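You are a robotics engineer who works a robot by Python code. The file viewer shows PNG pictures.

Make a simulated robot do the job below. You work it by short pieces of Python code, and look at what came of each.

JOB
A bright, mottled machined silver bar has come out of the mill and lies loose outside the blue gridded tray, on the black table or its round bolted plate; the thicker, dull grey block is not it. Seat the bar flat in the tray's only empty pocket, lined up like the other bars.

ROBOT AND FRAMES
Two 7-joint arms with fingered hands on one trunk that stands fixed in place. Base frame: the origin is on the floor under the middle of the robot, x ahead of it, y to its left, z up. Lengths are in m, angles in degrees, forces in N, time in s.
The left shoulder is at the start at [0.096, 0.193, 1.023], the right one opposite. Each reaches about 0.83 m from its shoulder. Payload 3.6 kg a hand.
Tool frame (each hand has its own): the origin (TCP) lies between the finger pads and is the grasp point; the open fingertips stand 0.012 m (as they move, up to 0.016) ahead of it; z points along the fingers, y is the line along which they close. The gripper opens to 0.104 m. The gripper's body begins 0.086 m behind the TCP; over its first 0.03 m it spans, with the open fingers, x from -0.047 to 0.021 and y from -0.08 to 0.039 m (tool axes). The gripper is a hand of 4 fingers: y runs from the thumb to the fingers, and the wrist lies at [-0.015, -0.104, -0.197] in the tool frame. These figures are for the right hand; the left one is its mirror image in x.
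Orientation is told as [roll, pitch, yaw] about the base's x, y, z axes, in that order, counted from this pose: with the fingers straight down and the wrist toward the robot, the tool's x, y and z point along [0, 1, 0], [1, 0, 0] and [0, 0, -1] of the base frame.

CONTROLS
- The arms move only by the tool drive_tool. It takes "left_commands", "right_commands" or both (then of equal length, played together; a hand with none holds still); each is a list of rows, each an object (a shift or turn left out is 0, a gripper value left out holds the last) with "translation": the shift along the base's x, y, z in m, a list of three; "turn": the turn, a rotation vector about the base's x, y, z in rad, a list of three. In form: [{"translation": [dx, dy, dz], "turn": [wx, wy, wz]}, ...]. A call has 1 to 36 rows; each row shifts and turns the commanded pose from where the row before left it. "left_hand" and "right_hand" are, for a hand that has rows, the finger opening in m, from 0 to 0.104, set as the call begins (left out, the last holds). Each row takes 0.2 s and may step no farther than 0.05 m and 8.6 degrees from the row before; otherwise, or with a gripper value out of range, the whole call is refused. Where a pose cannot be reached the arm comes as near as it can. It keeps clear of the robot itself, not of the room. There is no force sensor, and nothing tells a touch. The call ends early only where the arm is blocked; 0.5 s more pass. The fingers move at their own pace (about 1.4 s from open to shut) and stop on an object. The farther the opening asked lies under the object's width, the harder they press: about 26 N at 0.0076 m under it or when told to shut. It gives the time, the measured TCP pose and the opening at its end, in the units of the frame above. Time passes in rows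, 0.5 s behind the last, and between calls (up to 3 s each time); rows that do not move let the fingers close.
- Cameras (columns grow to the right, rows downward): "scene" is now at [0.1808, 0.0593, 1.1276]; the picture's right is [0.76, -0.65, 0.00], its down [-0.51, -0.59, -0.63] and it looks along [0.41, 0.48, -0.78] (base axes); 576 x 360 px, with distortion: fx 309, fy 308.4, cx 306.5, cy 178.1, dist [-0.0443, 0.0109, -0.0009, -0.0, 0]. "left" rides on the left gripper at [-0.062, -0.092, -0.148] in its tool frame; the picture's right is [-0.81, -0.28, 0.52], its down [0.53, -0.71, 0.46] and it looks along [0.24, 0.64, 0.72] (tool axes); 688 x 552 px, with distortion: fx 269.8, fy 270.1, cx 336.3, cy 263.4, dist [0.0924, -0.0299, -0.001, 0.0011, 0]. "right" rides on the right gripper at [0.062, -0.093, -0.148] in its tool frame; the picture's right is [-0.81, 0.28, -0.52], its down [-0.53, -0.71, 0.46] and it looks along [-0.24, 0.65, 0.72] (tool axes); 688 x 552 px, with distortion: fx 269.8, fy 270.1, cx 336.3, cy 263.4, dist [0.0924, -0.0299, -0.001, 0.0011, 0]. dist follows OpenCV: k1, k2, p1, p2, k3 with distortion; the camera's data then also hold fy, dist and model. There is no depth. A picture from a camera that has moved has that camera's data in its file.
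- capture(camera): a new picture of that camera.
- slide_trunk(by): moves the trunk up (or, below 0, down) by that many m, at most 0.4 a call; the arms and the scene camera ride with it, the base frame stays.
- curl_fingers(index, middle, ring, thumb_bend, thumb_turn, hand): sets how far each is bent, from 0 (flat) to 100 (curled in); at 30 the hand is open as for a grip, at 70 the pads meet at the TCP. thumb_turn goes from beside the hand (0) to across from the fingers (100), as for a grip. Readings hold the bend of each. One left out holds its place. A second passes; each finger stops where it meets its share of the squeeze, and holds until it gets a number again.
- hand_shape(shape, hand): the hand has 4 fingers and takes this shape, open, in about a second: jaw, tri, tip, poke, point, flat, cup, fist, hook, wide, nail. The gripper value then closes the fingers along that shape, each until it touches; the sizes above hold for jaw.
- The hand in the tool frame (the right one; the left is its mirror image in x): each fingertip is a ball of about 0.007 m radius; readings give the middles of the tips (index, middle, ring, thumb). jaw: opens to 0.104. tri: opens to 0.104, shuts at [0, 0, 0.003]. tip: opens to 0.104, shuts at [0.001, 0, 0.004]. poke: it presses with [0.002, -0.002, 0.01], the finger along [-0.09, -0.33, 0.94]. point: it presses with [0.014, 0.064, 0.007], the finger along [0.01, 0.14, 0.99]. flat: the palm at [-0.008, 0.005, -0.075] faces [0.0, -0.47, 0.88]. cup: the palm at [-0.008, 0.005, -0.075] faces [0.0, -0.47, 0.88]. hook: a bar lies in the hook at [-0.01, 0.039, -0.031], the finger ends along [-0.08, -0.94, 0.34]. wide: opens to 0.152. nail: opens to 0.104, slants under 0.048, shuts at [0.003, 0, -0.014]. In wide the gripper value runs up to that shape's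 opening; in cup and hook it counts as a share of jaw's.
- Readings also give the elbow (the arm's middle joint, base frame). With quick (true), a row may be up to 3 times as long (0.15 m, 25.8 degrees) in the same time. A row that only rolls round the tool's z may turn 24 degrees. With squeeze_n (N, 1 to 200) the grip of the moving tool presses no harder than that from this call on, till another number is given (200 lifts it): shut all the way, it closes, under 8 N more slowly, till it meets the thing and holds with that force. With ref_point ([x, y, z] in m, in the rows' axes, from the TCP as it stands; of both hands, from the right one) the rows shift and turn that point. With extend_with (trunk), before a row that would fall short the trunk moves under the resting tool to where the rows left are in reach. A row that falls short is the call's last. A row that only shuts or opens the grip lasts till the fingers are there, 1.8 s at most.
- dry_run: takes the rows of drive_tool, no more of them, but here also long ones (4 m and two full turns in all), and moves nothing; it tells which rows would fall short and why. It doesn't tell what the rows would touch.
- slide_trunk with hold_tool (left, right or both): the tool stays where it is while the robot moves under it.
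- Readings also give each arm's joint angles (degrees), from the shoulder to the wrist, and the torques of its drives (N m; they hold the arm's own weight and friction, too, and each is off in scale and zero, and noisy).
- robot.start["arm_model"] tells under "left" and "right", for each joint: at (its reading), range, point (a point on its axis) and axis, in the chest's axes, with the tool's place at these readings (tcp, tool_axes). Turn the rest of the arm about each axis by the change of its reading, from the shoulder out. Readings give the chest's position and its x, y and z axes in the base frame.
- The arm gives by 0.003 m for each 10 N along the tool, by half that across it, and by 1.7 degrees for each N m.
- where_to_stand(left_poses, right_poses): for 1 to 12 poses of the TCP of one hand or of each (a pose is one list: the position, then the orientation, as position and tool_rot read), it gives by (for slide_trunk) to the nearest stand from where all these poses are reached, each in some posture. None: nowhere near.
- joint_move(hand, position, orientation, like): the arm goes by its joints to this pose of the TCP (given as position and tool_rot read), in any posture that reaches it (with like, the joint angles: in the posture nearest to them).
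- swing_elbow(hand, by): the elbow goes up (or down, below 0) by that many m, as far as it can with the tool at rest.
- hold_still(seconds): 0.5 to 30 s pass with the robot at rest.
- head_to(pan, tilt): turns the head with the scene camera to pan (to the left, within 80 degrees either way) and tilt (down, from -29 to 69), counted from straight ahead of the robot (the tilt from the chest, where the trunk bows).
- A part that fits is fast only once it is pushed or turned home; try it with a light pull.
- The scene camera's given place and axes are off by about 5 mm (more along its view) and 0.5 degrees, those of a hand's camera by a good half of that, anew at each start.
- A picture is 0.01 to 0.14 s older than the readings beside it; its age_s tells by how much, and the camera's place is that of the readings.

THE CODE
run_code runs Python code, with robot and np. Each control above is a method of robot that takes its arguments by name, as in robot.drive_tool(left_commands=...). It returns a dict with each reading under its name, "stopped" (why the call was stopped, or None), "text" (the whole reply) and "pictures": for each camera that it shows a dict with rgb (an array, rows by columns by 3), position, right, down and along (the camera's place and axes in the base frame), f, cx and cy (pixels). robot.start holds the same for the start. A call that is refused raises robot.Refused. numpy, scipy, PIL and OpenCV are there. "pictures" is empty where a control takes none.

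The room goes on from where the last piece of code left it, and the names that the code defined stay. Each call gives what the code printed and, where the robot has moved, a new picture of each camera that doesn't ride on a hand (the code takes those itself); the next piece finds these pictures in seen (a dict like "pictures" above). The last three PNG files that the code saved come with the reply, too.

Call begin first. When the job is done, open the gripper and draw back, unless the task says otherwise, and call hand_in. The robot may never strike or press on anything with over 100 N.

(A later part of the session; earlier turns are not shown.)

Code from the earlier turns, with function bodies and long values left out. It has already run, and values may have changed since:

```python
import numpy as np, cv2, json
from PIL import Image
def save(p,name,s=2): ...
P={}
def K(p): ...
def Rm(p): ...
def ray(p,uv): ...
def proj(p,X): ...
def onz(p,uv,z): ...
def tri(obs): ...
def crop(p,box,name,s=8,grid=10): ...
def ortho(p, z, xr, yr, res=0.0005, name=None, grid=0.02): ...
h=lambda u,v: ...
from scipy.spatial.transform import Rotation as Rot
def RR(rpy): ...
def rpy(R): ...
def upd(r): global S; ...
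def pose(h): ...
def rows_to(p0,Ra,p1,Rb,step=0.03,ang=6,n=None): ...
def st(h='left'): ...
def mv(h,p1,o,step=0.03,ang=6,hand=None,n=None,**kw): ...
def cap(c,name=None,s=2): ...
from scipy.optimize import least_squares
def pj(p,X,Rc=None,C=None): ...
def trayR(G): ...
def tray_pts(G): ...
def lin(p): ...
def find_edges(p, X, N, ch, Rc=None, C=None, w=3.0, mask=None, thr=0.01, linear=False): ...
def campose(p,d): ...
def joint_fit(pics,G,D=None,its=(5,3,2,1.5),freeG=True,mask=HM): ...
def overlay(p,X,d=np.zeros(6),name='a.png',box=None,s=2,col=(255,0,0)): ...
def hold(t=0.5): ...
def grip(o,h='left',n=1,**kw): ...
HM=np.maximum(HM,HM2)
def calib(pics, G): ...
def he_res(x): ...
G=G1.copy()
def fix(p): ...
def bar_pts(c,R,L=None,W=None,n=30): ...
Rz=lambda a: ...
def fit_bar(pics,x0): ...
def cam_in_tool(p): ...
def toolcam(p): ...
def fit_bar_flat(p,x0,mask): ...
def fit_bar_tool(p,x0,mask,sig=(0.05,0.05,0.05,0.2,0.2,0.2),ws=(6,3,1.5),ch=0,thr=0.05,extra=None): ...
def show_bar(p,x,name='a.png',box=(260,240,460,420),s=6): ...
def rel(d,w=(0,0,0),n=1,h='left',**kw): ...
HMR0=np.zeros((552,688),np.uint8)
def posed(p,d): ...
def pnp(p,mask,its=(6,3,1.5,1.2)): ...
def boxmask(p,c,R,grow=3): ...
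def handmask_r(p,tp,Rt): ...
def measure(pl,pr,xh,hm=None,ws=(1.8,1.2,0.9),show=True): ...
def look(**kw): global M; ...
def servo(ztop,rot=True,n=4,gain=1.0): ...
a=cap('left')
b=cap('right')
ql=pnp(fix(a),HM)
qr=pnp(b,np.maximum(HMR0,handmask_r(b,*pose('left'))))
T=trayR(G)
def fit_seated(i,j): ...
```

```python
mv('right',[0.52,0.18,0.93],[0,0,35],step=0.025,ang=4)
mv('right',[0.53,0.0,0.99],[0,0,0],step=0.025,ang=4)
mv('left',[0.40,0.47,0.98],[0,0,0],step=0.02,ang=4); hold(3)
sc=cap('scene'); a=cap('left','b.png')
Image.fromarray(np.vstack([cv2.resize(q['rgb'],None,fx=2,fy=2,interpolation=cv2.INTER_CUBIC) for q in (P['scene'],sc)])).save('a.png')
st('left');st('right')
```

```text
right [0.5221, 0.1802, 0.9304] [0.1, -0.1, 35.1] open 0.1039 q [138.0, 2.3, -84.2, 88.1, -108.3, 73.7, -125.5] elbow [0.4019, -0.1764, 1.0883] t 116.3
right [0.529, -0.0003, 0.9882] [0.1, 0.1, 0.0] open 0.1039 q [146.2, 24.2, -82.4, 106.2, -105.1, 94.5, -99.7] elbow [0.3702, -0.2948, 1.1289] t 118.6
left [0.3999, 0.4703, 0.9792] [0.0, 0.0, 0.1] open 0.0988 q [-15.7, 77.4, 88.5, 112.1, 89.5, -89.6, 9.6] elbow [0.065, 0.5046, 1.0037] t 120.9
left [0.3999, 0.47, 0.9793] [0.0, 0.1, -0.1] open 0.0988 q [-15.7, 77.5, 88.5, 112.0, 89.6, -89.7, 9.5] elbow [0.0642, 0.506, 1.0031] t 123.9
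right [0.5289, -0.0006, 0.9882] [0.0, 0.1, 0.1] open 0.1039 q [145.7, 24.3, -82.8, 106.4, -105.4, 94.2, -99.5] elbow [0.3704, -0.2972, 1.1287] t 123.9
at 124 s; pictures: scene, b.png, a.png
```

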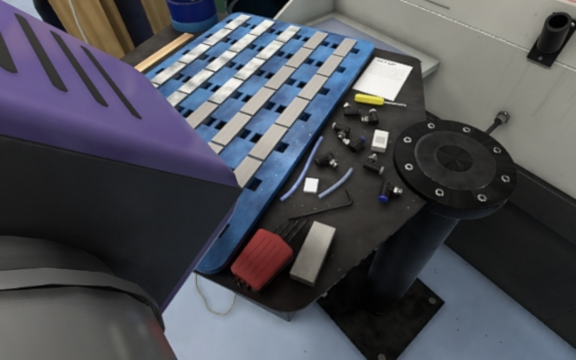

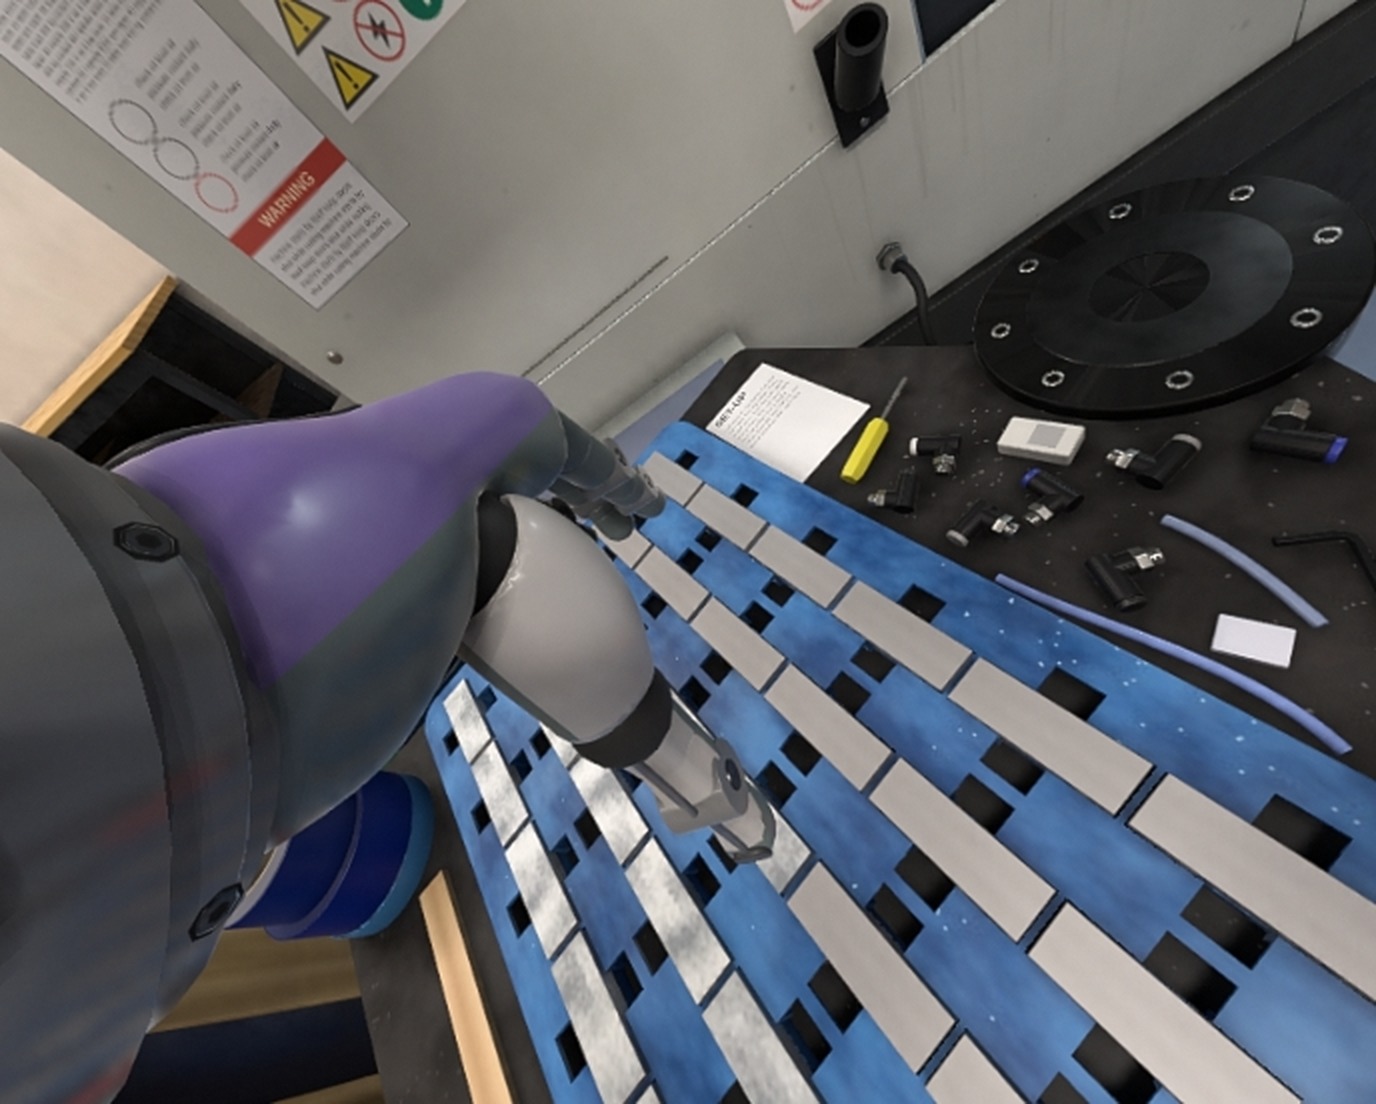

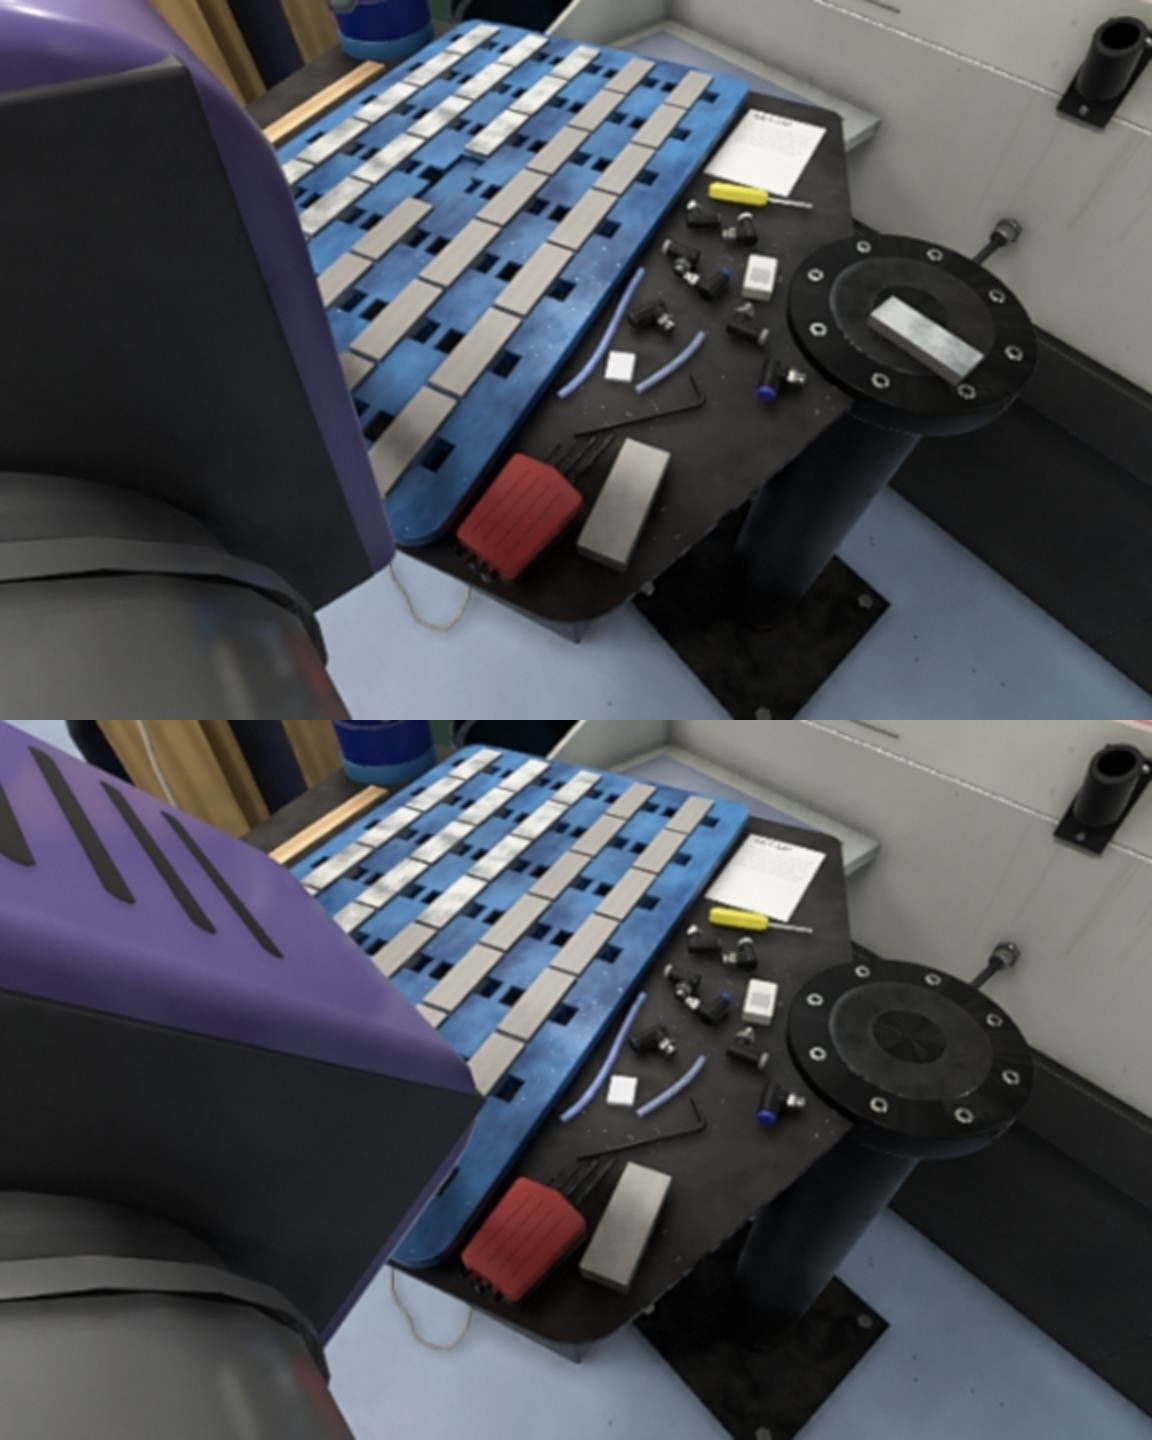

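Request:
hand_in()

```text
Handed in.
```

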